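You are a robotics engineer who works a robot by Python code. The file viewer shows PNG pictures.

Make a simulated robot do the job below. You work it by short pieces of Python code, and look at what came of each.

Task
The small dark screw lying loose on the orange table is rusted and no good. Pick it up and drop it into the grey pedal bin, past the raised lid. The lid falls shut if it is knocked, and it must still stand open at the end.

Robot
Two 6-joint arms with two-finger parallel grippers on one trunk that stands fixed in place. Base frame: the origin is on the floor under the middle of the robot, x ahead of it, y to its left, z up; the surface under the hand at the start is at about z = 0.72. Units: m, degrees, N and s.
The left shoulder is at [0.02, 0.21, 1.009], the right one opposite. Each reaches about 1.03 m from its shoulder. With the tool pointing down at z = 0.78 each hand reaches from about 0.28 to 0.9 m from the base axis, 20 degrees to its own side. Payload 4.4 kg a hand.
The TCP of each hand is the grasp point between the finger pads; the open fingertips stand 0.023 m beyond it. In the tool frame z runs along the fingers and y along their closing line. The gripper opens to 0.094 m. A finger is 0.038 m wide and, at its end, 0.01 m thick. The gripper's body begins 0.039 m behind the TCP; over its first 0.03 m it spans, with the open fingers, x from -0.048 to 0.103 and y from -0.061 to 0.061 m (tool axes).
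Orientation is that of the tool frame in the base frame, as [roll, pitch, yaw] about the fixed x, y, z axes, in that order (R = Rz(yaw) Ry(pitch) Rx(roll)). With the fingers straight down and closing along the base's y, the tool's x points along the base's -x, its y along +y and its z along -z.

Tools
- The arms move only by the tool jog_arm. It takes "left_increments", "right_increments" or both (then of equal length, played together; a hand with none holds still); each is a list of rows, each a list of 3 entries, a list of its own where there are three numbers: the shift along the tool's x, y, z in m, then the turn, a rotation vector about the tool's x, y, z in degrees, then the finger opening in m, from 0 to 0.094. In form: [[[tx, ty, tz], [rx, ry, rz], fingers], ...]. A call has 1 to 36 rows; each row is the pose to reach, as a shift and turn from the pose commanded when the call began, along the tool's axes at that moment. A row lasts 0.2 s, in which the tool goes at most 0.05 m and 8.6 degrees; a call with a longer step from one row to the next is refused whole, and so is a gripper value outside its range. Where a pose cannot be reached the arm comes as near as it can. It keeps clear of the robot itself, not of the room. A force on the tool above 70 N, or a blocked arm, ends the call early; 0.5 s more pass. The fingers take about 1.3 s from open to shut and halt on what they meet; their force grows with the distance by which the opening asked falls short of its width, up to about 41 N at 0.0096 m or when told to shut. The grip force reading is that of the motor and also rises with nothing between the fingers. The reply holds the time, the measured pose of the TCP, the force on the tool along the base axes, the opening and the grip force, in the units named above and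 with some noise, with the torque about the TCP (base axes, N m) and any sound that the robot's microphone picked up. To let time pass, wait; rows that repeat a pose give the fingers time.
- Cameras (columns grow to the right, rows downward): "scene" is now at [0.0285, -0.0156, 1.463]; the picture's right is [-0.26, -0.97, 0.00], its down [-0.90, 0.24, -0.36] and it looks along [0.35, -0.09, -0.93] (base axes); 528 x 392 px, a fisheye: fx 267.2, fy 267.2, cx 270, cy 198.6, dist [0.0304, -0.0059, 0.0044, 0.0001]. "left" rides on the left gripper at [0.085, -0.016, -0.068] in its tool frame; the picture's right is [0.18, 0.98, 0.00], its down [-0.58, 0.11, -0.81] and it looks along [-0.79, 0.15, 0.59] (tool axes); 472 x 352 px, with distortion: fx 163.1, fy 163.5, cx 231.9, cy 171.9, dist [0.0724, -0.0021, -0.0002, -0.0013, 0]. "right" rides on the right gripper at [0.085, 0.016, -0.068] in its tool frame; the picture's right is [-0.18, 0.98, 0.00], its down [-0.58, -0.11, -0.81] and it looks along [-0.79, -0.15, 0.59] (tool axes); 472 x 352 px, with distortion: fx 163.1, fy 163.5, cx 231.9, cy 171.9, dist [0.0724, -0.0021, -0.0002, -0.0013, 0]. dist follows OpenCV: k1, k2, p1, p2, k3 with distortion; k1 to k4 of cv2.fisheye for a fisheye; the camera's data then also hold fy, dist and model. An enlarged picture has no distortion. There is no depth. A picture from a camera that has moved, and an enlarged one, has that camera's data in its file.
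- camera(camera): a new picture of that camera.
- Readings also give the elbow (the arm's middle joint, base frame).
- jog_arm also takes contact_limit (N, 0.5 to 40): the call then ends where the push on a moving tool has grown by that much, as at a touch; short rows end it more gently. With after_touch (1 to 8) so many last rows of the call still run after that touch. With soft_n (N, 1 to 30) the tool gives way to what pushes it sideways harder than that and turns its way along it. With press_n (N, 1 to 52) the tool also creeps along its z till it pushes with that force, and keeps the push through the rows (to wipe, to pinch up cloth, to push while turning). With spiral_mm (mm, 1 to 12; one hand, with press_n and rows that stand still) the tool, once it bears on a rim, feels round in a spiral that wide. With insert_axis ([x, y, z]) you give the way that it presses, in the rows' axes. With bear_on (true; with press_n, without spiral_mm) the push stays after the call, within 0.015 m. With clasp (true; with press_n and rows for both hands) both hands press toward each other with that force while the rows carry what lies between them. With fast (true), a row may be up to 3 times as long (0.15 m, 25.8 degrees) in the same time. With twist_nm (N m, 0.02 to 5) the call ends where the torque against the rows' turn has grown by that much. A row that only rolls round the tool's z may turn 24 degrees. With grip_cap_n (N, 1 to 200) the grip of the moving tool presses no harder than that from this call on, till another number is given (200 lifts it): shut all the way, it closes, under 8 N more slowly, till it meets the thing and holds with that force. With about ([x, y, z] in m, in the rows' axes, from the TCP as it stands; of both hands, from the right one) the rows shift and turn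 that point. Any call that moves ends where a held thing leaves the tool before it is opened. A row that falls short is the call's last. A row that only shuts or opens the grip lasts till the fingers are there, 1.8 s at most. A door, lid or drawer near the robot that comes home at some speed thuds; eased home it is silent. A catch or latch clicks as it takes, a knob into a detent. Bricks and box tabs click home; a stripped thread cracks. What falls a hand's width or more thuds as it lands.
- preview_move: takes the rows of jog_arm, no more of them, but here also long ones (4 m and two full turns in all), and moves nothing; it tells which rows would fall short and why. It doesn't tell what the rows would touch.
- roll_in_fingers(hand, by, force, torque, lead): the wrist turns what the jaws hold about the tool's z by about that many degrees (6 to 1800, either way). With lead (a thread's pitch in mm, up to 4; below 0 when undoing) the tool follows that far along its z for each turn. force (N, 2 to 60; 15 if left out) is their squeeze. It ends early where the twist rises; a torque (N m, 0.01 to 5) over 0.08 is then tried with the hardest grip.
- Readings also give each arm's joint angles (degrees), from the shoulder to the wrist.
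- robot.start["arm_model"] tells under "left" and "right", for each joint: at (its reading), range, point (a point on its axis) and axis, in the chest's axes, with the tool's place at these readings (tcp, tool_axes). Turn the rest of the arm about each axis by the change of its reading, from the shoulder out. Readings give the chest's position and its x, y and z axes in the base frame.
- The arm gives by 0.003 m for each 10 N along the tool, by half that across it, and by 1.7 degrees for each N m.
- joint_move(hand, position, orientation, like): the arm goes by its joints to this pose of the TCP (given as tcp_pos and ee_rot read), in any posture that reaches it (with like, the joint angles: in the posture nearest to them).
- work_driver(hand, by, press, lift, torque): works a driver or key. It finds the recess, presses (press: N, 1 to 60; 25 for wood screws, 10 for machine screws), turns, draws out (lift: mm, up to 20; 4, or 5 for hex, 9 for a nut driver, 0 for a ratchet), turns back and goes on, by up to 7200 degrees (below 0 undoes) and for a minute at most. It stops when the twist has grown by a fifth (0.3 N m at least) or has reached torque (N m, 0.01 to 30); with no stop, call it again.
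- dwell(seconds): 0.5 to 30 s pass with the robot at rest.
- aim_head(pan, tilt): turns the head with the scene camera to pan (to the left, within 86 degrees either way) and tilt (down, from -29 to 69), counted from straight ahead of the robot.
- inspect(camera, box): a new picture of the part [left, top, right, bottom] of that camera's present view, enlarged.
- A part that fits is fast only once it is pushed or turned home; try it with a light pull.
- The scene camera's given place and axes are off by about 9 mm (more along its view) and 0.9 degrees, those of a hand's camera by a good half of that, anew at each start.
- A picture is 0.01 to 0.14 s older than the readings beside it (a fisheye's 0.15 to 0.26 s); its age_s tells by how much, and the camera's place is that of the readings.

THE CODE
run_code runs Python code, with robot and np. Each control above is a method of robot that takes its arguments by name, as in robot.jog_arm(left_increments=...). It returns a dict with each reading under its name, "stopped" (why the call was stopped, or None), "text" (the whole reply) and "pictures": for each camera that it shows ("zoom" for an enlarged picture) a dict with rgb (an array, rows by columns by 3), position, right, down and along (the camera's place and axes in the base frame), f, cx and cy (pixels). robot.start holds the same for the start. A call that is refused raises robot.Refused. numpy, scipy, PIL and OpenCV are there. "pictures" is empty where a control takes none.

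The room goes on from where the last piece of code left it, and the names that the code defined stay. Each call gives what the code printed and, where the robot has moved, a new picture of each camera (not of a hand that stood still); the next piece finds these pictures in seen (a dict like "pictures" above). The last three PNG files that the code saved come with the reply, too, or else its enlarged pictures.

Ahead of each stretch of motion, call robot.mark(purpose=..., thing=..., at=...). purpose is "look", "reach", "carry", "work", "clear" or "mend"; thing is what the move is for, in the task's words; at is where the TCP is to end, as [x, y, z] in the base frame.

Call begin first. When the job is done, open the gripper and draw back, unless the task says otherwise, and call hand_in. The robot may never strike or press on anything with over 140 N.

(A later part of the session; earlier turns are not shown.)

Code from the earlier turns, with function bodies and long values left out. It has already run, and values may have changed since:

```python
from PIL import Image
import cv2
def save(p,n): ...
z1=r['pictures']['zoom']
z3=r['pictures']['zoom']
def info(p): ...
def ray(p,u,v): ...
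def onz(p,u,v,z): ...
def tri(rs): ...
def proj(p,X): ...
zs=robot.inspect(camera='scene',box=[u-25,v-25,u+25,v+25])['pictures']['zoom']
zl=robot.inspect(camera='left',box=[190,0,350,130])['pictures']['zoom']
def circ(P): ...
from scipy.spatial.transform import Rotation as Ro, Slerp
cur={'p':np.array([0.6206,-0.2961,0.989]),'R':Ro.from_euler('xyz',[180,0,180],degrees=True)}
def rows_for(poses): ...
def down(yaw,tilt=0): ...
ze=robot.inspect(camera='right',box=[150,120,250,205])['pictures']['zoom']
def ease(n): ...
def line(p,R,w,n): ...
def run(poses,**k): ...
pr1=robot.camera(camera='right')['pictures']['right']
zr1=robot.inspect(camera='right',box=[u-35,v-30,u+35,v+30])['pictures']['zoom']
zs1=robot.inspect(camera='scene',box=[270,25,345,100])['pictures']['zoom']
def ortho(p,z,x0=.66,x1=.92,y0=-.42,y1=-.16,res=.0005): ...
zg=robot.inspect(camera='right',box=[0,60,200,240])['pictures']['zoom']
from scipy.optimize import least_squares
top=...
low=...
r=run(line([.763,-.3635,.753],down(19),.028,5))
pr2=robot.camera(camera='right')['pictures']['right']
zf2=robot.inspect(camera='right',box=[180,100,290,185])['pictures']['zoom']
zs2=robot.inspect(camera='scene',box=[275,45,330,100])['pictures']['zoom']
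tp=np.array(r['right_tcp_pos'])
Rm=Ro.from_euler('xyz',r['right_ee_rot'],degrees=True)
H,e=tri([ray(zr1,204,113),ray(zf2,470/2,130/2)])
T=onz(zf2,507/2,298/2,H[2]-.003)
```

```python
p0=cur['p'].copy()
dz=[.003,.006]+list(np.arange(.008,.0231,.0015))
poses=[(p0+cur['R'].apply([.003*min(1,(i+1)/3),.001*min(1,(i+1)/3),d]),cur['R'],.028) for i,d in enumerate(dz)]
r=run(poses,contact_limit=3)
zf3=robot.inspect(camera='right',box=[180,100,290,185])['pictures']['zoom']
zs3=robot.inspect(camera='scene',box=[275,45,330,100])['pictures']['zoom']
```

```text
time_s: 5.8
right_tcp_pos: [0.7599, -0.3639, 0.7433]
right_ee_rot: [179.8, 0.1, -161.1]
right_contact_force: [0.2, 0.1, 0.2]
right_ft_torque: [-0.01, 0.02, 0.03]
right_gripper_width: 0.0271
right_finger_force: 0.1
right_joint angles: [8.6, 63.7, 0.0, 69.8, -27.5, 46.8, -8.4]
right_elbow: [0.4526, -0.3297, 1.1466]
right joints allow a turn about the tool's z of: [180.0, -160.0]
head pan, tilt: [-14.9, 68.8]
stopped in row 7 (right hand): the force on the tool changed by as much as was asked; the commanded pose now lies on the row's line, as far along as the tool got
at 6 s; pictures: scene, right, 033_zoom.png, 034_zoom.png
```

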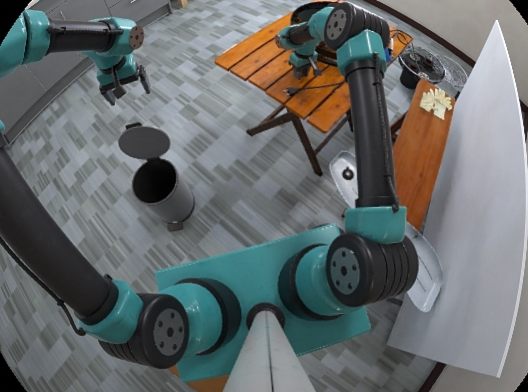

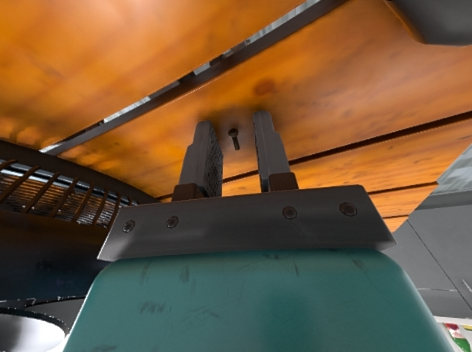

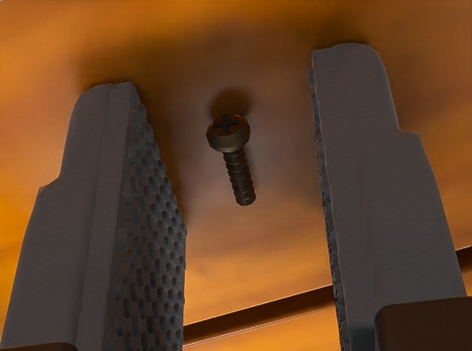

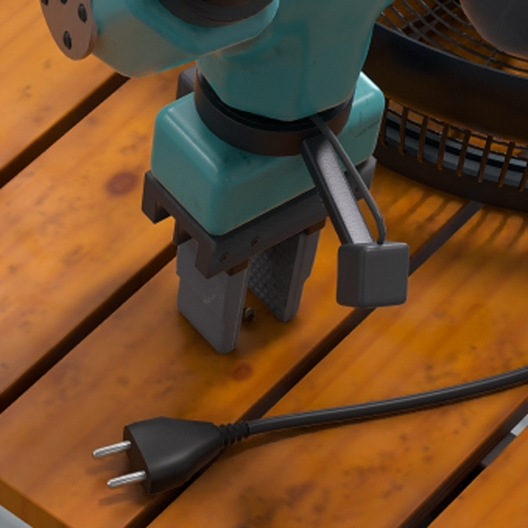

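```python
r=run([(cur['p'],cur['R'],0.0)],grip_cap_n=20)
zf4=robot.inspect(camera='right',box=[195,100,275,170])['pictures']['zoom']
zs4=robot.inspect(camera='scene',box=[275,45,330,100])['pictures']['zoom']
```

```text
time_s: 7.2
right_tcp_pos: [0.7599, -0.3638, 0.7433]
right_ee_rot: [179.8, 0.1, -161.1]
right_contact_force: [-0.3, -0.4, 0.4]
right_mean force: [0.18, -0.09, -0.03]
right_ft_torque: [-0.06, 0.02, 0.0]
right_gripper_width: 0.0063
right_finger_force: 21.9
right_joint angles: [8.6, 63.7, 0.0, 69.8, -27.5, 46.8, -8.4]
right_elbow: [0.4541, -0.3279, 1.1481]
right joints allow a turn about the tool's z of: [180.0, -160.0]
head pan, tilt: [-14.9, 68.8]
at 7 s; pictures: scene, right, 037_zoom.png, 038_zoom.png
```

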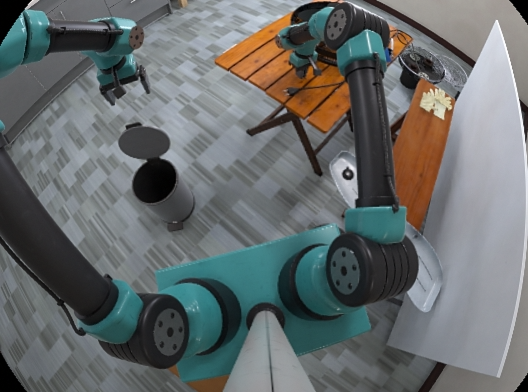

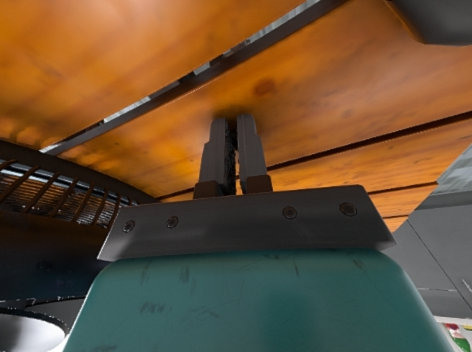

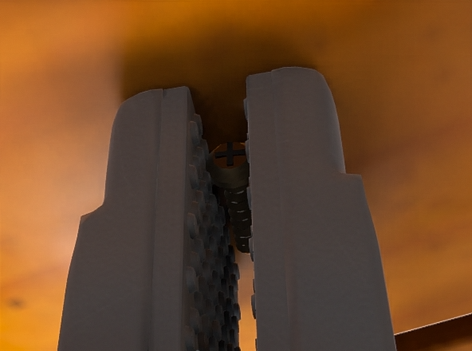

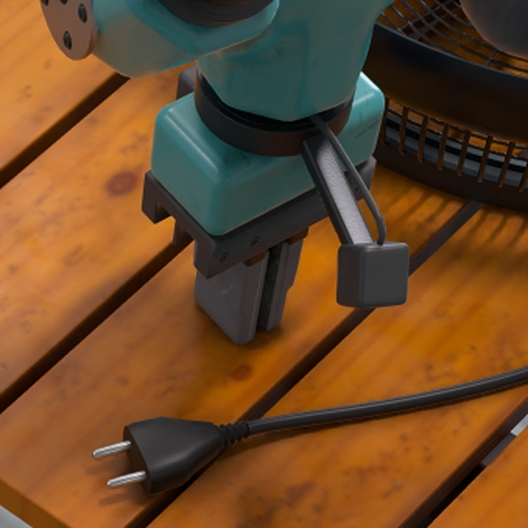

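```python
zL=robot.inspect(camera='scene',box=[90,50,160,120])['pictures']['zoom']
zLf=robot.inspect(camera='left',box=[110,70,340,200])['pictures']['zoom']
zB=robot.inspect(camera='scene',box=[105,115,195,210])['pictures']['zoom']
for z,n in ((zL,'a.png'),(zLf,'b.png'),(zB,'c.png')):
    im=Image.fromarray((255*(z['rgb']/255.)**.7).astype(np.uint8));im.resize((im.width*2,im.height*2),Image.BICUBIC).save(n)
print(r['left_tcp_pos'],r['left_ee_rot'])
lt=np.array([.5941,.2047,.9931])
for sx in (1,-1):
    for sy in (1,-1):
        X=lt+down(0).apply([.0175*sx,.047*sy,.023]);print(sx,sy,X,2*proj(zL,X),2*proj(zLf,X))
```

```text
[0.5938, 0.2048, 0.9932] [180.0, -0.1, -179.9]
1 1 [0.5766 0.2517 0.9701] [[599.3426 828.3306]] [[790.9979 337.3246]]
1 -1 [0.5766 0.1577 0.9701] [[962.6561 756.5972]] [[209.0353 246.9164]]
-1 1 [0.6116 0.2517 0.9701] [[594.8676 728.6069]] [[704.1876 466.4155]]
-1 -1 [0.6116 0.1577 0.9701] [[951.3634 659.5824]] [[236.439  408.6482]]
at 7 s; pictures: a.png, b.png, c.png
```

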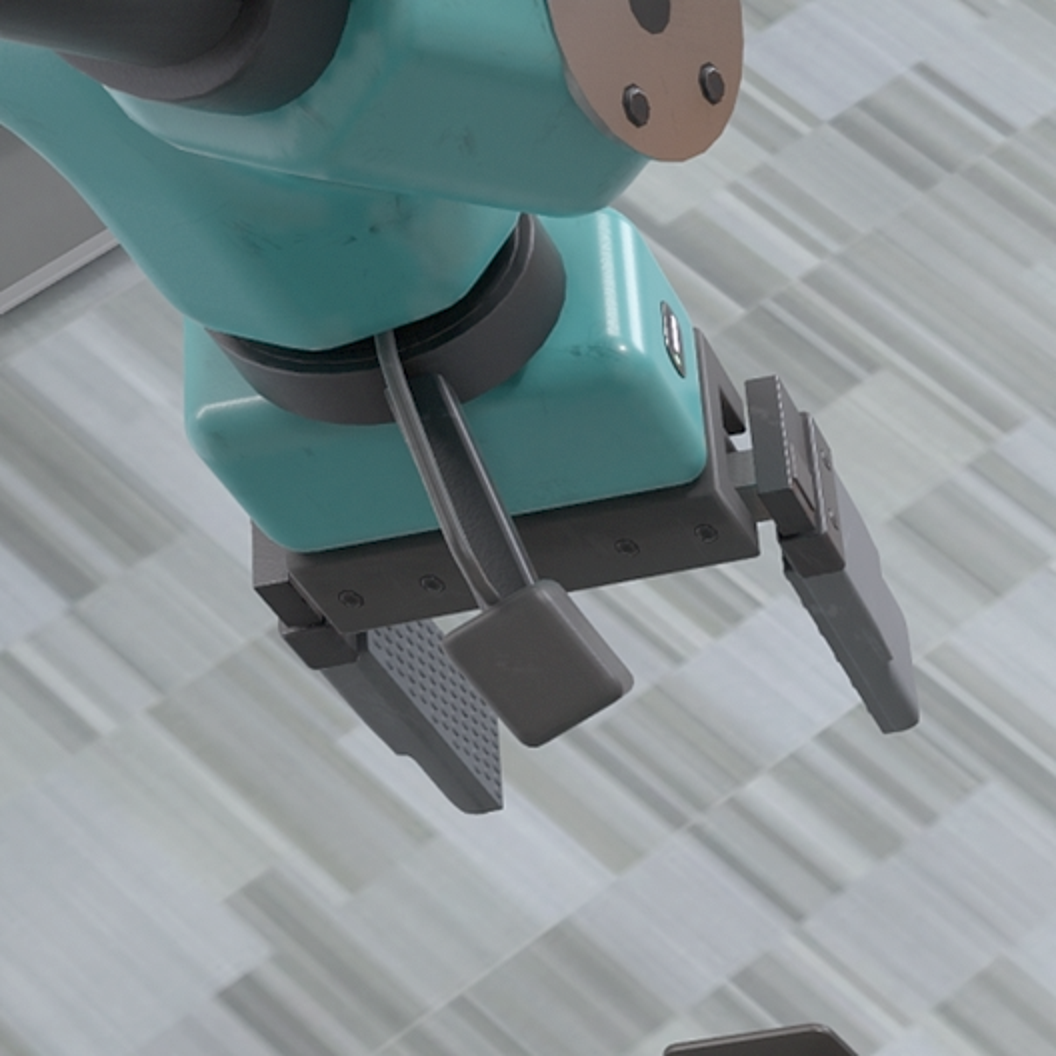

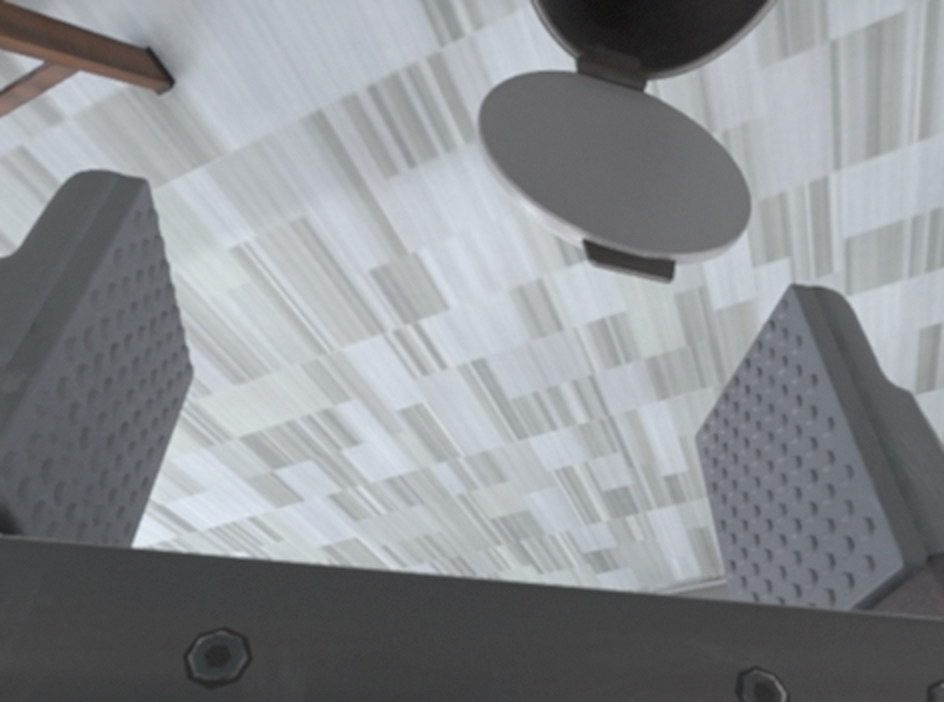

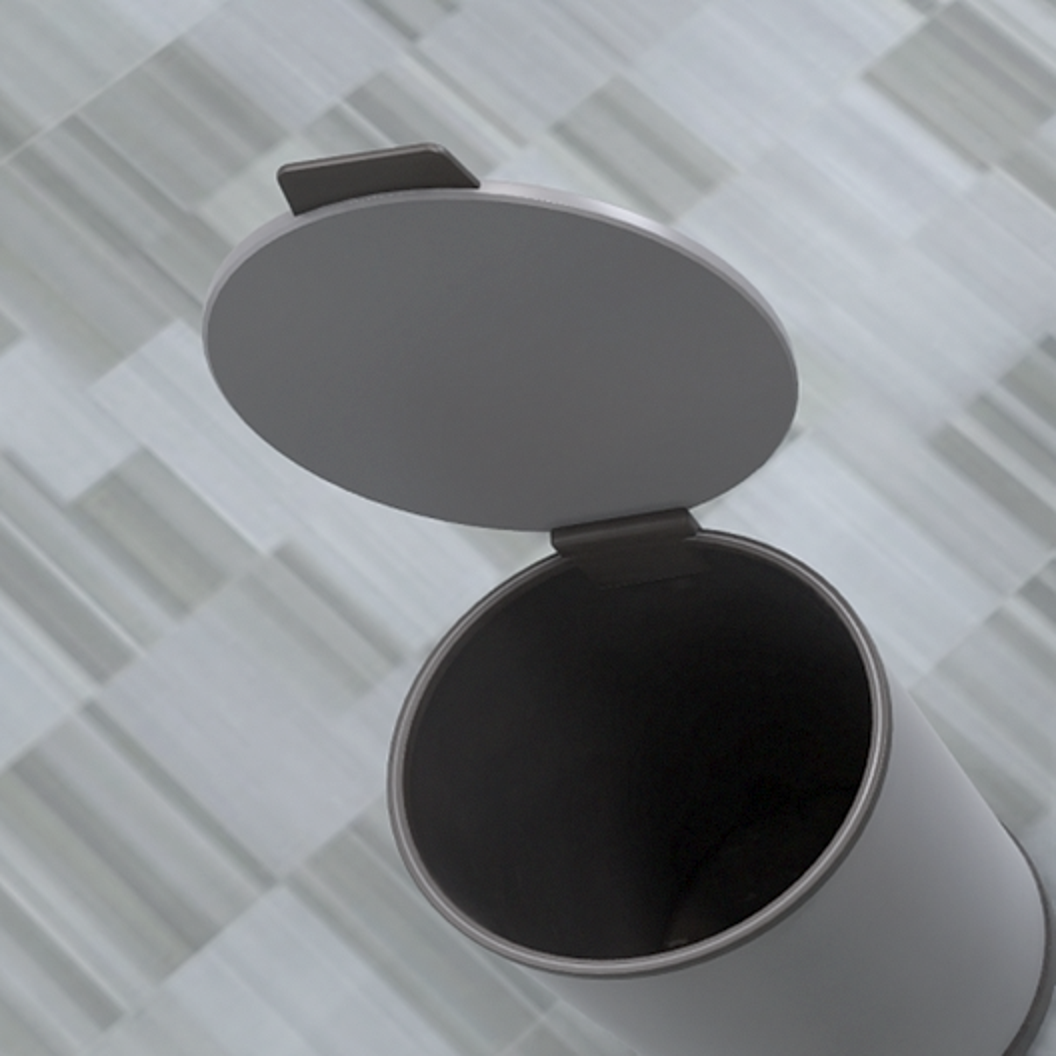

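```python
def corr(p,q):
    R=Ro.from_rotvec(q[3:6]);d=dict(p);d['position']=p['position']+q[:3]
    for k in('right','down','along'):d[k]=R.apply(p[k])
    return d
F=lambda sx,sy:lt+down(0).apply([.0175*sx,.0475*sy,.023])
kS=[(zL,F(1,1),(501/2,808/2)),(zL,F(1,-1),(883/2,733/2)),(zs,[.7523,-.3665,.724],(264,288)),
    (zs1,np.array([.7551,-.3594,.8122])+down(19).apply([.0175,-.017,.023]),(256,306)),(zs1,np.array([.7551,-.3594,.8122])+down(19).apply([.0175,.017,.023]),(213,328))]
kL=[(zLf,F(1,1),(792/2,284/2)),(zLf,F(1,-1),(147/2,178/2)),(zLf,F(-1,1),(696/2,437/2)),(zLf,F(-1,-1),(193/2,375/2))]
sh=[((279/2,168/2),(671/2,281/2)),((440/2,144/2),(589/2,261/2)),((553/2,535/2),(646/2,84/2)),((692/2,515/2),(577/2,66/2))]
rimB=[(u/2,v/2) for u,v in [(395,780),(420,690),(480,612),(545,566),(740,541),(820,580),(868,650),(882,725),(862,815),(790,905),(700,953),(610,968),(500,945),(425,875)]]
rimL=[(158,0),(147,40),(145,80),(154,120),(181,158),(240,175),(280,158),(319,120),(345,74),(355,20)]
base=[(419,332),(433,360),(436,385),(427,413),(405,436),(330,451),(300,437)]
def res(q):
    a,b=q[:6],q[6:12];o=list(a[:3]/.009)+list(a[3:]/np.radians(.9))+list(b[:3]/.005)+list(b[3:]/np.radians(.5))
    for c,ks,s in((a,kS,.002),(b,kL,.001)):
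        for p,X,uv in ks:
            O,d=ray(corr(p,c),*uv);o+=list(np.cross(np.array(X)-O,d)/s)
    for s1,s2 in sh:
        (o1,d1),(o2,d2)=ray(corr(zB,a),*s1),ray(corr(zLf,b),*s2);n=np.cross(d1,d2);o.append((o1-o2)@n/np.linalg.norm(n)/.003)
    cx,cy,z,rad,rb=q[12:]
    o+=[(np.linalg.norm(onz(corr(zB,a),u,v,z)[:2]-[cx,cy])-rad)/.003 for u,v in rimB]
    o+=[(np.linalg.norm(onz(corr(zl,b),u,v,z)[:2]-[cx,cy])-rad)/.003 for u,v in rimL]
    o+=[(np.linalg.norm(onz(corr(z3,a),u,v,.005)[:2]-[cx,cy])-rb)/.01 for u,v in base]
    return np.array(o)
s=least_squares(res,np.r_[np.zeros(12),.64,.35,.42,.11,.12]);Q=s.x
print(Q[:3],np.degrees(Q[3:6]),Q[6:9],np.degrees(Q[9:12]),Q[12:]);print(np.round(s.fun,1))
for s1,s2 in sh: print(tri([ray(corr(zB,Q[:6]),*s1),ray(corr(zLf,Q[6:12]),*s2)]))
print('table corners',[onz(corr(z1,Q[:6]),u,v,.72) for u,v in [(39,275),(278,440)]])
```

```text
[ 0.0041 -0.0025  0.0017] [-0.7822  1.0375 -0.8132] [ 0.0088  0.0053 -0.0008] [ 0.3421 -0.2488  0.0098] [0.6656 0.3641 0.3429 0.1203 0.125 ]
[ 0.5 -0.3  0.2 -0.9  1.2 -0.9  1.8  1.1 -0.2  0.7 -0.5  0.   0.1  0.2
  0.2 -0.3  0.2 -0.2  0.5 -0.2  0.6 -0.5 -0.  -0.5  0.   0.  -0.  -0.1
  0.6  0.3 -0.   0.7 -0.3 -0.  -0.5 -0.3  0.  -0.7  0.3  0.1  0.2 -0.1
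 -0.3  0.5  0.1 -0.   0.1  0.1  0.2 -0.4 -0.4  0.3  0.5  0.1 -0.2 -0.1
 -0.3 -0.  -0.2 -0.1 -0.   0.1  0.4 -0.4 -0.7  0.1  0.   0.2 -0.2  0.
  0.1 -0.1 -0.3  0.3]
(array([0.8138, 0.3841, 0.6193]), [np.float64(0.00013898507157057702), np.float64(0.00013898507157053988)])
(array([0.8055, 0.3171, 0.6233]), [np.float64(0.000239630572847783), np.float64(0.00023963057284802385)])
(array([0.7816, 0.3864, 0.3667]), [np.float64(0.00018613684264491171), np.float64(0.00018613684264501675)])
(array([0.7833, 0.321 , 0.3541]), [np.float64(0.00040207324462776463), np.float64(0.00040207324462783163)])
table corners [array([ 0.9466, -0.0508,  0.72  ]), array([ 0.4868, -0.3582,  0.72  ])]
at 7 s; pictures: none, as the robot has not moved
```

```python
from scipy.interpolate import BSpline
def spline(ctrl,R1,w1,n,r0=.15,r1=1.,ramp=.25):
    ctrl=np.array(ctrl,float);k=min(3,len(ctrl)-1)
    t=np.r_[np.zeros(k),np.linspace(0,1,len(ctrl)-k+1),np.ones(k)]
    P=BSpline(t,ctrl,k)(np.linspace(0,1,1000));L=np.r_[0,np.cumsum(np.linalg.norm(np.diff(P,axis=0),axis=1))]
    tt=(np.arange(n)+.5)/n;v=np.sin(np.pi/2*np.clip(np.minimum(tt,1-tt)/ramp,0,1));s=np.cumsum(v)/v.sum()
    sl=Slerp([0,1],Ro.concatenate([cur['R'],R1]));out=[]
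    for x in s:
        p=np.array([np.interp(x*L[-1],L,P[:,i]) for i in range(3)]);a=np.clip((x-r0)/(r1-r0),0,1);a=a*a*(3-2*a)
        out.append((p,sl(min(a,1)),cur['w']+(w1-cur['w'])*min(x,1)))
    return out
p0=cur['p']
carry=spline([p0,p0+[0,0,.07],[.73,-.32,.85],[.66,-.10,.83],[.60,.06,.67],[.605,.27,.565]],down(38,35),0.,26)
for p,R,w in carry:print(p)
print(np.linalg.norm(np.diff([c[0] for c in carry],axis=0),axis=1).max())
for z in (.50,.48,.46,.44):
    print(z,robot.preview_move(right_increments=rows_for(carry+[([.646,.351,z],down(38,38),0)]))['text'])
```

```text
[ 0.7599 -0.3639  0.7478]
[ 0.7595 -0.3634  0.761 ]
[ 0.7579 -0.3608  0.7819]
[ 0.7526 -0.3517  0.8076]
[ 0.7411 -0.3293  0.8283]
[ 0.727  -0.2973  0.8371]
[ 0.7137 -0.2626  0.8393]
[ 0.7013 -0.2275  0.8371]
[ 0.6894 -0.1927  0.831 ]
[ 0.6779 -0.1586  0.8212]
[ 0.6666 -0.1256  0.8081]
[ 0.6557 -0.0939  0.7918]
[ 0.6453 -0.0636  0.7728]
[ 0.6358 -0.0339  0.7523]
[ 0.6278 -0.0043  0.7311]
[0.6211 0.0257 0.7099]
[0.6157 0.0561 0.689 ]
[0.6115 0.087  0.6687]
[0.6084 0.1185 0.6489]
[0.6063 0.1504 0.6297]
[0.605  0.1818 0.6117]
[0.6045 0.2107 0.5958]
[0.6045 0.2354 0.5827]
[0.6047 0.2542 0.573 ]
[0.6049 0.266  0.567 ]
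[0.605 0.27  0.565]
0.03728824345729606
0.5 every row is in reach
0.48 every row is in reach
0.46 every row is in reach
0.44 right hand would fall short: row 27 (row 27: joint 2 at its end (1 is at the shoulder); short by 0.009 m and 0.0 degrees; no clear posture reaches the last pose from here)
at 7 s; pictures: scene
```

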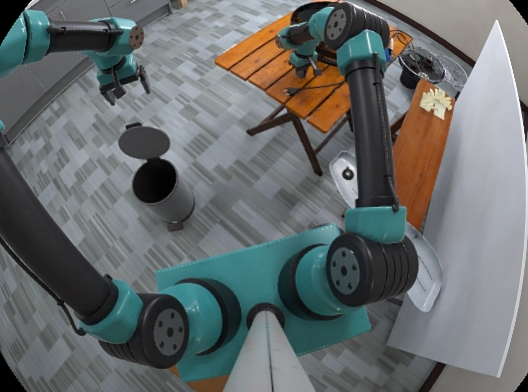

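```python
robot.mark(purpose='carry',thing='small dark screw to the grey pedal bin',at=[.646,.351,.48])
r=run(carry)
pr5=robot.camera(camera='right')['pictures']['right']
zf5=robot.inspect(camera='right',box=[195,100,275,170])['pictures']['zoom']
zb5=robot.inspect(camera='right',box=[60,0,400,230])['pictures']['zoom']
zs5=robot.inspect(camera='scene',box=[100,100,220,230])['pictures']['zoom']
```

```text
time_s: 12.9
right_tcp_pos: [0.6025, 0.271, 0.5627]
right_ee_rot: [-179.8, 34.8, -142.0]
right_contact_force: [-0.2, 0.5, -0.3]
right_ft_torque: [0.01, -0.01, 0.01]
right_gripper_width: 0.0061
right_finger_force: 21.3
right_joint angles: [-23.6, 93.2, 0.0, 79.8, -156.5, 20.4, 136.7]
right_elbow: [0.445, -0.01, 1.0088]
right joints allow a turn about the tool's z of: [30.0, -310.0]
head pan, tilt: [-14.9, 68.8]
at 13 s; pictures: scene, right, 050_zoom.png, 051_zoom.png, 052_zoom.png
```

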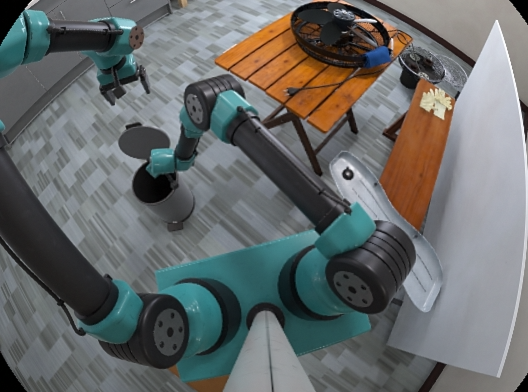

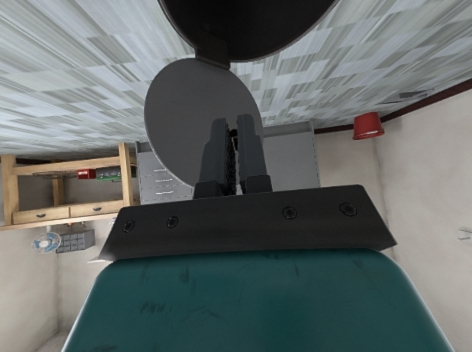

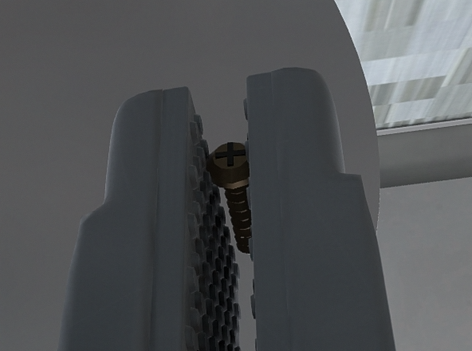

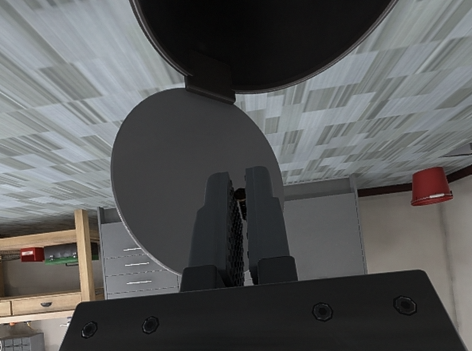

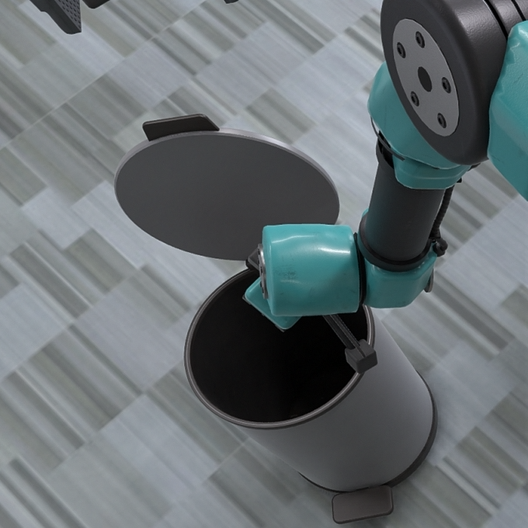

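```python
Rm=Ro.from_euler('xyz',r['right_ee_rot'],degrees=True)
qR=np.r_[Rm.apply([-.005,-.0045,0]),0,0,0]
c5=corr(zb5,qR)
print(tri([ray(corr(zB,Q[:6]),*sh[2][0]),ray(corr(zLf,Q[6:12]),*sh[2][1]),ray(c5,235,101)]))
print(tri([ray(corr(zB,Q[:6]),*sh[3][0]),ray(corr(zLf,Q[6:12]),*sh[3][1]),ray(c5,185,86)]))
for z in (.32,.34,.36,.38):
    print(z,circ(np.array([onz(c5,u,v,z) for u,v in [(131,0),(143,31),(163,58),(184,74),(240,91),(275,89),(310,77),(350,52),(378,24),(397,0)]])))
for tgt,R in [([.646,.351,.48],down(38,38)),([.646,.351,.48],down(38,35)),([.646,.351,.47],down(38,35)),([.646,.351,.47],down(38,38))]:
    print(robot.preview_move(right_increments=rows_for(line(tgt,R,0,7)))['text'])
```

```text
(array([0.786 , 0.3886, 0.3581]), [np.float64(0.0013098216311159406), np.float64(0.0011473166256233955), np.float64(0.0009271191998718005)])
(array([0.7817, 0.3191, 0.3581]), [np.float64(0.0008387949422416608), np.float64(0.0014641868832471331), np.float64(0.001959194304183595)])
0.32 (array([0.6834, 0.3771]), np.float64(0.1352020569850439), np.float64(0.0012265708788280962))
0.34 (array([0.6699, 0.3643]), np.float64(0.12448306932745065), np.float64(0.0011293268101762472))
0.36 (array([0.6565, 0.3515]), np.float64(0.11376408166985379), np.float64(0.001032082741524413))
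0.38 (array([0.6431, 0.3387]), np.float64(0.10304509401225768), np.float64(0.0009348386728725508))
every row is in reach
every row is in reach
every row is in reach
every row is in reach
at 13 s; pictures: scene
```

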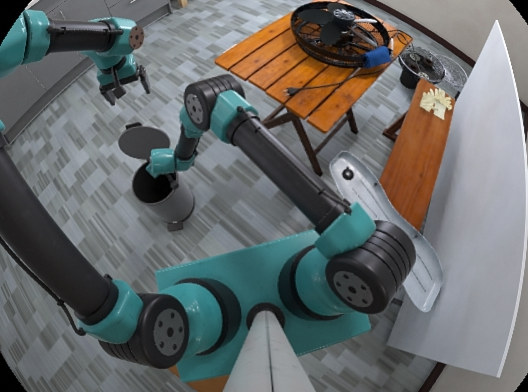

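```python
M=robot.start['arm_model']['right'];ch=np.array([0,0,1.0093])
def fk(q):
    R=Ro.identity();t=np.zeros(3);pts=[]
    for i in range(7):
        p=np.array(M['point'][i]);pts.append(R.apply(p)+t+ch)
        Ri=Ro.from_rotvec(np.array(M['axis'][i])*np.radians(q[i]-M['at'][i]))
        t=R.apply(p-Ri.apply(p))+t;R=R*Ri
    return R.apply(M['tcp'])+t+ch,R*Ro.from_matrix(np.array(M['tool_axes']).T),np.array(pts)
def ik(p,R,q0):
    def f(q):
        a,b,_=fk(q);return np.r_[(a-p)*10,(b*R.inv()).as_rotvec(),q[2]]
    return least_squares(f,q0).x
q0=np.array(r['right_joint angles']);print(fk(q0)[0])
for tgt,R in [([.646,.351,.47],down(38,35)),([.646,.351,.48],down(38,35))]:
    q=q0
    for p,Rr,w in line(tgt,R,0,7):
        q=ik(p,Rr,q);print(np.round(q,1))
    print(fk(q)[2])
```

```text
[0.6038 0.2714 0.5632]
[ -23.5   93.8    0.    78.5 -156.8   19.9  137. ]
[ -23.9   96.3    0.    74.6 -154.5   18.6  135. ]
[ -24.6  100.    -0.    68.6 -150.1   16.6  131.1]
[ -25.5  104.6    0.    61.2 -142.9   14.3  124.5]
[ -26.8  109.3    0.    53.5 -132.1   12.3  114.6]
[ -28.1  113.2    0.    47.  -119.6   11.2  103.2]
[ -28.9  114.8   -0.    44.2 -113.    10.9   97.1]
[[ 0.02   -0.1484  0.8416]
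 [ 0.02   -0.2096  1.0093]
 [ 0.1315 -0.1316  0.9751]
 [ 0.3766  0.0552  0.8575]
 [ 0.4473  0.1248  0.7807]
 [ 0.5661  0.2885  0.615 ]
 [ 0.5976  0.3132  0.5576]]
[ -23.5   93.8    0.    78.6 -156.8   19.9  137. ]
[ -24.    96.     0.    74.9 -154.5   18.6  135. ]
[ -24.7   99.5   -0.    69.1 -150.1   16.7  131.1]
[ -25.7  103.8    0.    62.1 -143.    14.5  124.8]
[ -26.9  108.1    0.    55.  -133.    12.6  115.6]
[ -28.2  111.6   -0.    49.1 -121.9   11.5  105.5]
[ -28.8  113.    -0.    46.7 -116.4   11.2  100.5]
[[ 0.02   -0.1484  0.8416]
 [ 0.02   -0.2096  1.0093]
 [ 0.1331 -0.1323  0.9791]
 [ 0.3831  0.0535  0.8706]
 [ 0.4528  0.1228  0.7926]
 [ 0.5661  0.2885  0.625 ]
 [ 0.5976  0.3132  0.5676]]
at 13 s; pictures: none, as the robot has not moved
```

```python
robot.mark(purpose='carry',thing='small dark screw to the grey pedal bin',at=[.648,.351,.47])
r=run(line([.648,.351,.47],down(38,34),0.,8))
zf6=robot.inspect(camera='right',box=[195,100,275,170])['pictures']['zoom']
zs6=robot.inspect(camera='scene',box=[105,115,195,210])['pictures']['zoom']
zl6=robot.inspect(camera='left',box=[220,0,330,125])['pictures']['zoom']
```

```text
time_s: 15.0
right_tcp_pos: [0.6473, 0.3516, 0.468]
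right_ee_rot: [-179.9, 33.8, -142.0]
right_contact_force: [0.2, -0.3, -0.9]
right_ft_torque: [0.0, 0.01, -0.01]
right_gripper_width: 0.0061
right_finger_force: 21.2
right_joint angles: [-30.1, 115.5, 0.0, 42.9, -101.8, 11.1, 87.1]
right_elbow: [0.3703, 0.0628, 0.8527]
right joints allow a turn about the tool's z of: [90.0, -260.0]
head pan, tilt: [-14.9, 68.8]
at 15 s; pictures: scene, right, 060_zoom.png, 061_zoom.png, 062_zoom.png
```

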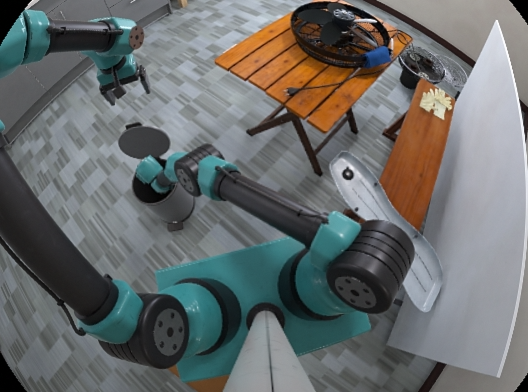

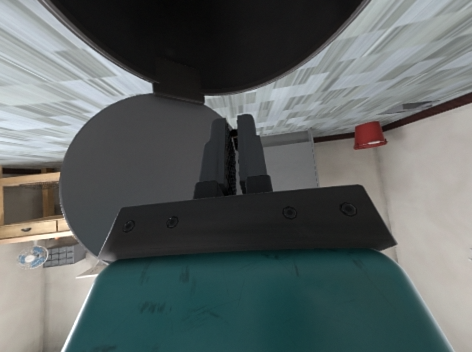

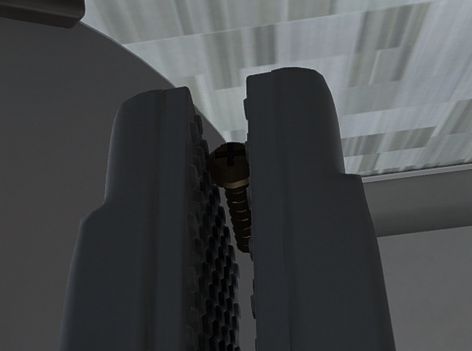

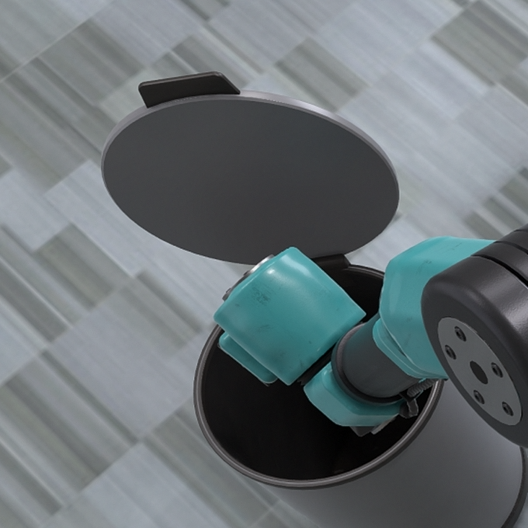

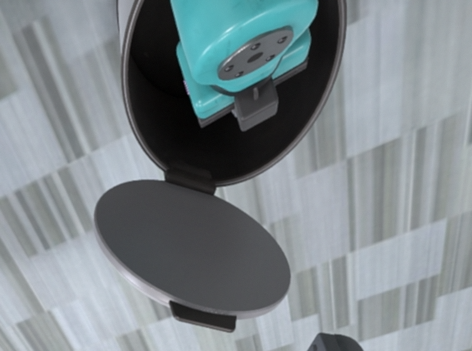

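```python
robot.mark(purpose='clear',thing='small dark screw, dropped into the grey pedal bin',at=[.648,.351,.47])
r=run([(cur['p'],cur['R'],0.04)])
zf7=robot.inspect(camera='right',box=[175,90,295,190])['pictures']['zoom']
zl7=robot.inspect(camera='left',box=[220,0,330,125])['pictures']['zoom']
```

```text
time_s: 15.7
right_tcp_pos: [0.6471, 0.3518, 0.4684]
right_ee_rot: [-179.9, 33.8, -142.0]
right_contact_force: [-0.1, 0.3, 0.1]
right_mean force: [0.03, 0.27, 0.0]
right_ft_torque: [0.0, 0.0, 0.0]
right_gripper_width: 0.0402
right_finger_force: 0.0
right_joint angles: [-30.1, 115.4, 0.0, 43.1, -102.1, 11.1, 87.4]
right_elbow: [0.3682, 0.0633, 0.8553]
right joints allow a turn about the tool's z of: [90.0, -260.0]
head pan, tilt: [-14.9, 68.8]
heard: thud
at 16 s; pictures: scene, right, 065_zoom.png, 066_zoom.png
```

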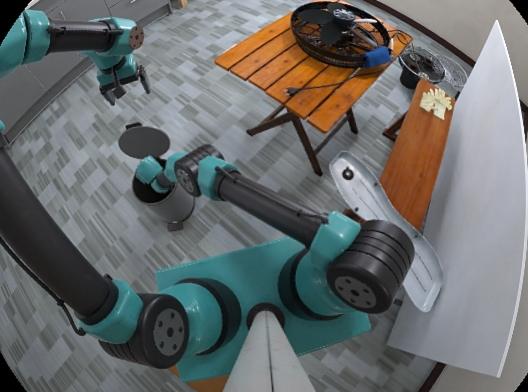

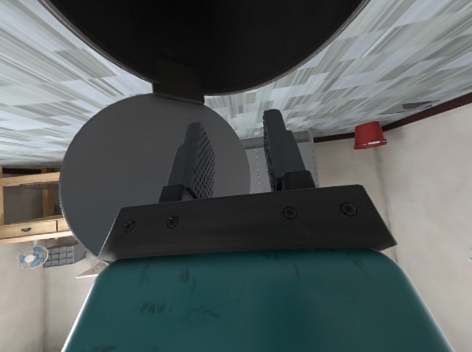

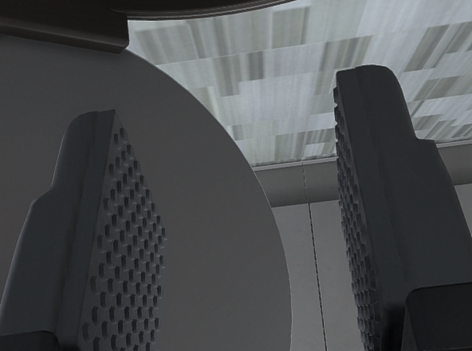

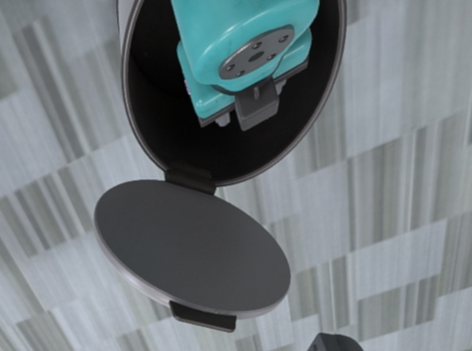

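```python
q0=np.array(r['right_joint angles'])
for tgt,R in [([.58,.18,.62],down(38,34)),([.58,.18,.62],down(25,34)),([.58,.18,.62],down(20,30))]:
    q=q0;ps=line(tgt,R,.094,10)
    for p,Rr,w in ps:
        q=ik(p,Rr,q);print(np.round(q,1))
    print(fk(q)[2][3:6],robot.preview_move(right_increments=rows_for(ps))['text'])
```

```text
[ -28.9  113.6   -0.    46.1 -111.    11.1   95.4]
[ -27.1  109.9    0.    52.4 -125.6   11.8  108.5]
[ -25.3  105.2   -0.    60.2 -139.    13.5  120.4]
[ -23.7  100.2    0.    68.5 -149.    15.9  129.1]
[ -22.2   95.3   -0.    76.6 -155.9   18.6  134.8]
[ -20.8   90.7   -0.    83.9 -160.5   21.1  138.3]
[ -19.6   86.9    0.    90.  -163.7   23.2  140.3]
[ -18.5   83.9    0.    94.5 -165.7   24.7  141.5]
[ -17.9   82.    -0.    97.3 -166.9   25.6  142. ]
[ -17.6   81.4   -0.    98.2 -167.2   25.9  142.2]
[[ 0.4664 -0.0863  1.0856]
 [ 0.5063 -0.0338  0.9788]
 [ 0.502   0.1192  0.7668]] every row is in reach
[ -29.   113.6   -0.    46.1 -110.9   11.3   95.6]
[ -27.4  110.    -0.    52.5 -124.6   12.6  108.8]
[ -25.9  105.3    0.    60.6 -136.1   15.2  120.5]
[ -24.7  100.3   -0.    69.3 -143.8   18.7  129. ]
[ -23.7   95.4    0.    77.8 -148.5   22.5  134.8]
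[ -22.7   90.9   -0.    85.5 -151.2   26.   138.7]
[ -21.8   87.2   -0.    91.8 -152.7   28.9  141.4]
[ -21.1   84.3    0.    96.5 -153.6   31.   143.1]
[ -20.6   82.5    0.    99.4 -154.    32.3  144.1]
[ -20.5   81.8    0.   100.4 -154.1   32.7  144.4]
[[ 0.459  -0.0644  1.0897]
 [ 0.4931 -0.0112  0.9813]
 [ 0.4903  0.1383  0.7668]] every row is in reach
[ -29.1  113.6   -0.    46.1 -110.2   11.3   95.1]
[ -27.7  110.    -0.    52.6 -122.4   12.8  107.3]
[ -26.4  105.3    0.    60.8 -132.1   15.5  118.1]
[ -25.5  100.3    0.    69.6 -138.2   18.8  125.9]
[ -24.6   95.3   -0.    78.1 -141.5   22.2  131.4]
[ -23.9   90.8   -0.    85.7 -143.    25.3  135.3]
[ -23.2   87.     0.    92.  -143.6   27.8  138. ]
[ -22.7   84.     0.    96.6 -143.7   29.5  139.8]
[ -22.4   82.2    0.    99.5 -143.7   30.5  140.9]
[ -22.3   81.6   -0.   100.4 -143.6   30.9  141.2]
[[ 0.4536 -0.0525  1.0965]
 [ 0.4878  0.0018  0.9887]
 [ 0.4969  0.1498  0.7733]] every row is in reach
at 16 s; pictures: scene
```

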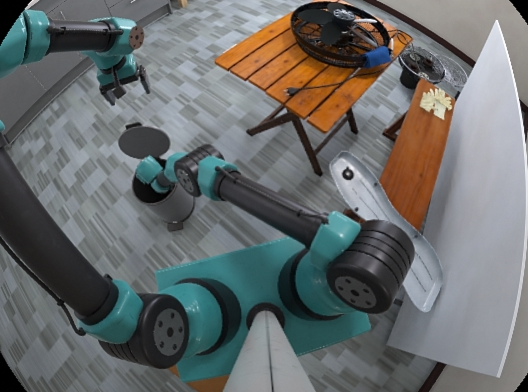

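```python
robot.mark(purpose='clear',thing='grey pedal bin and its raised lid',at=[.57,.16,.62])
r=run(line([.57,.16,.62],down(25,32),.094,10))
zl8=robot.inspect(camera='left',box=[235,0,305,60])['pictures']['zoom']
zs8=robot.inspect(camera='scene',box=[100,110,220,240])['pictures']['zoom']
zt8=robot.inspect(camera='scene',box=[205,0,405,150])['pictures']['zoom']
acc=np.mean([robot.inspect(camera='left',box=[235,0,305,60])['pictures']['zoom']['rgb'].astype(float) for i in range(4)],0)
# the same view from before the drop
vv,uu=np.mgrid[:acc.shape[0],:acc.shape[1]].astype(np.float32)
bef=cv2.remap(zl['rgb'],((uu-zl8['cx'])/zl8['f']*zl['f']+zl['cx']).astype(np.float32),((vv-zl8['cy'])/zl8['f']*zl['f']+zl['cy']).astype(np.float32),cv2.INTER_CUBIC)
Image.fromarray(np.clip(np.hstack([bef.astype(float),acc])*7,0,255).astype(np.uint8)).resize((1652,614),Image.BICUBIC).save('a.png')
Image.fromarray(np.hstack([z3['rgb'],zs8['rgb']])).save('b.png')
Image.fromarray(np.hstack([z1['rgb'],zt8['rgb']])).save('c.png')
```

```text
time_s: 18.2
right_tcp_pos: [0.5687, 0.1598, 0.6189]
right_ee_rot: [180.0, 32.1, -154.8]
right_contact_force: [0.8, 0.2, 0.1]
right_ft_torque: [0.01, -0.01, 0.02]
right_gripper_width: 0.0928
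right_finger_force: 0.0
right_joint angles: [-19.0, 80.7, 0.0, 103.4, -154.9, 32.7, 144.0]
right_elbow: [0.4642, -0.0772, 1.0932]
right joints allow a turn about the tool's z of: [30.0, -310.0]
head pan, tilt: [-14.9, 68.8]
at 18 s; pictures: scene, right, a.png, b.png, c.png
```

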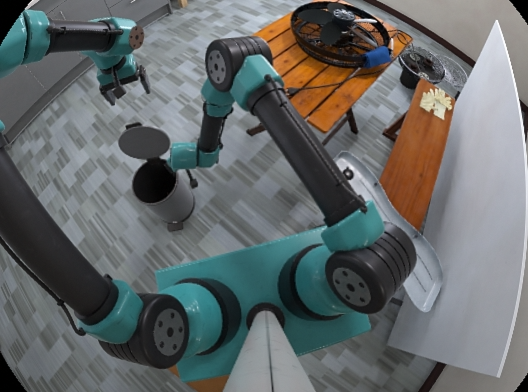

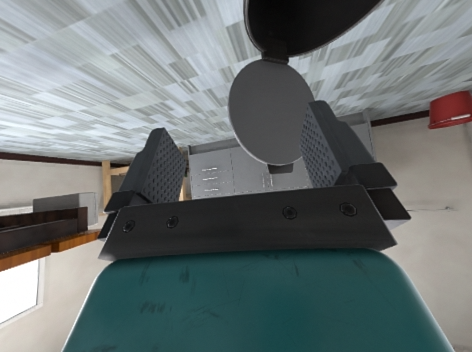

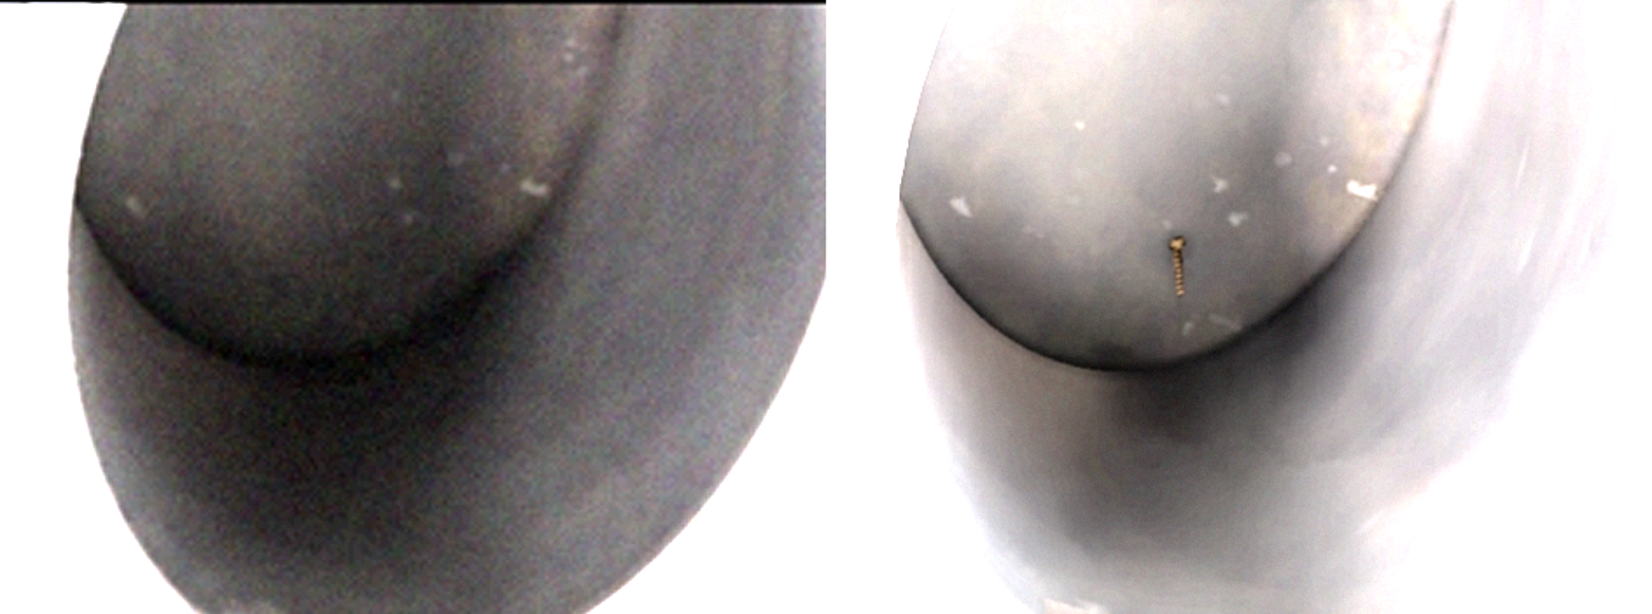

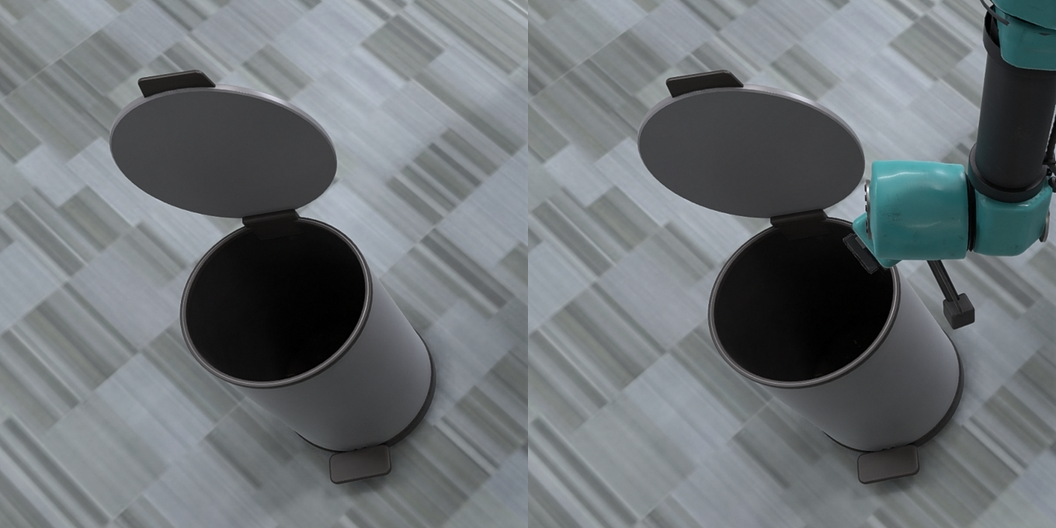

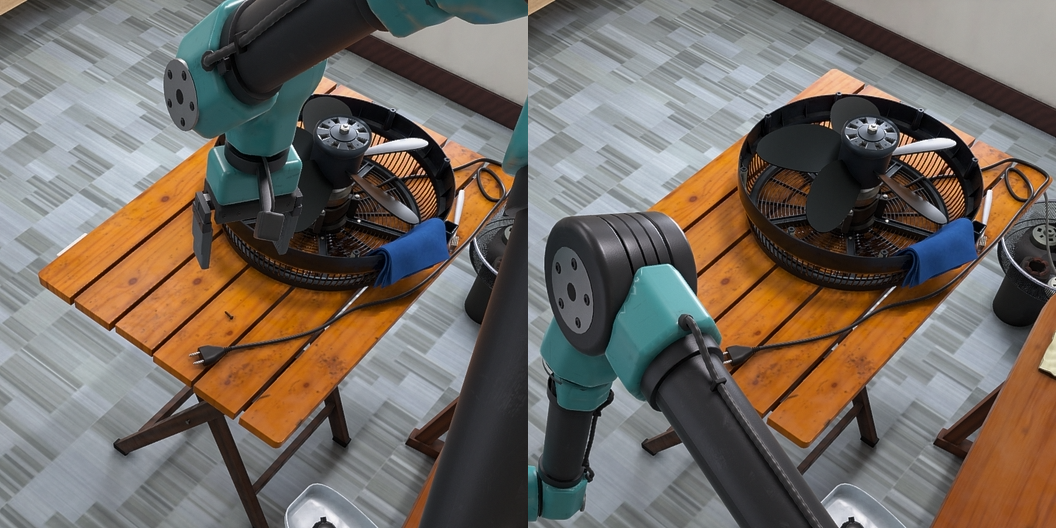

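Request:
hand_in()

```text
Handed in.
```

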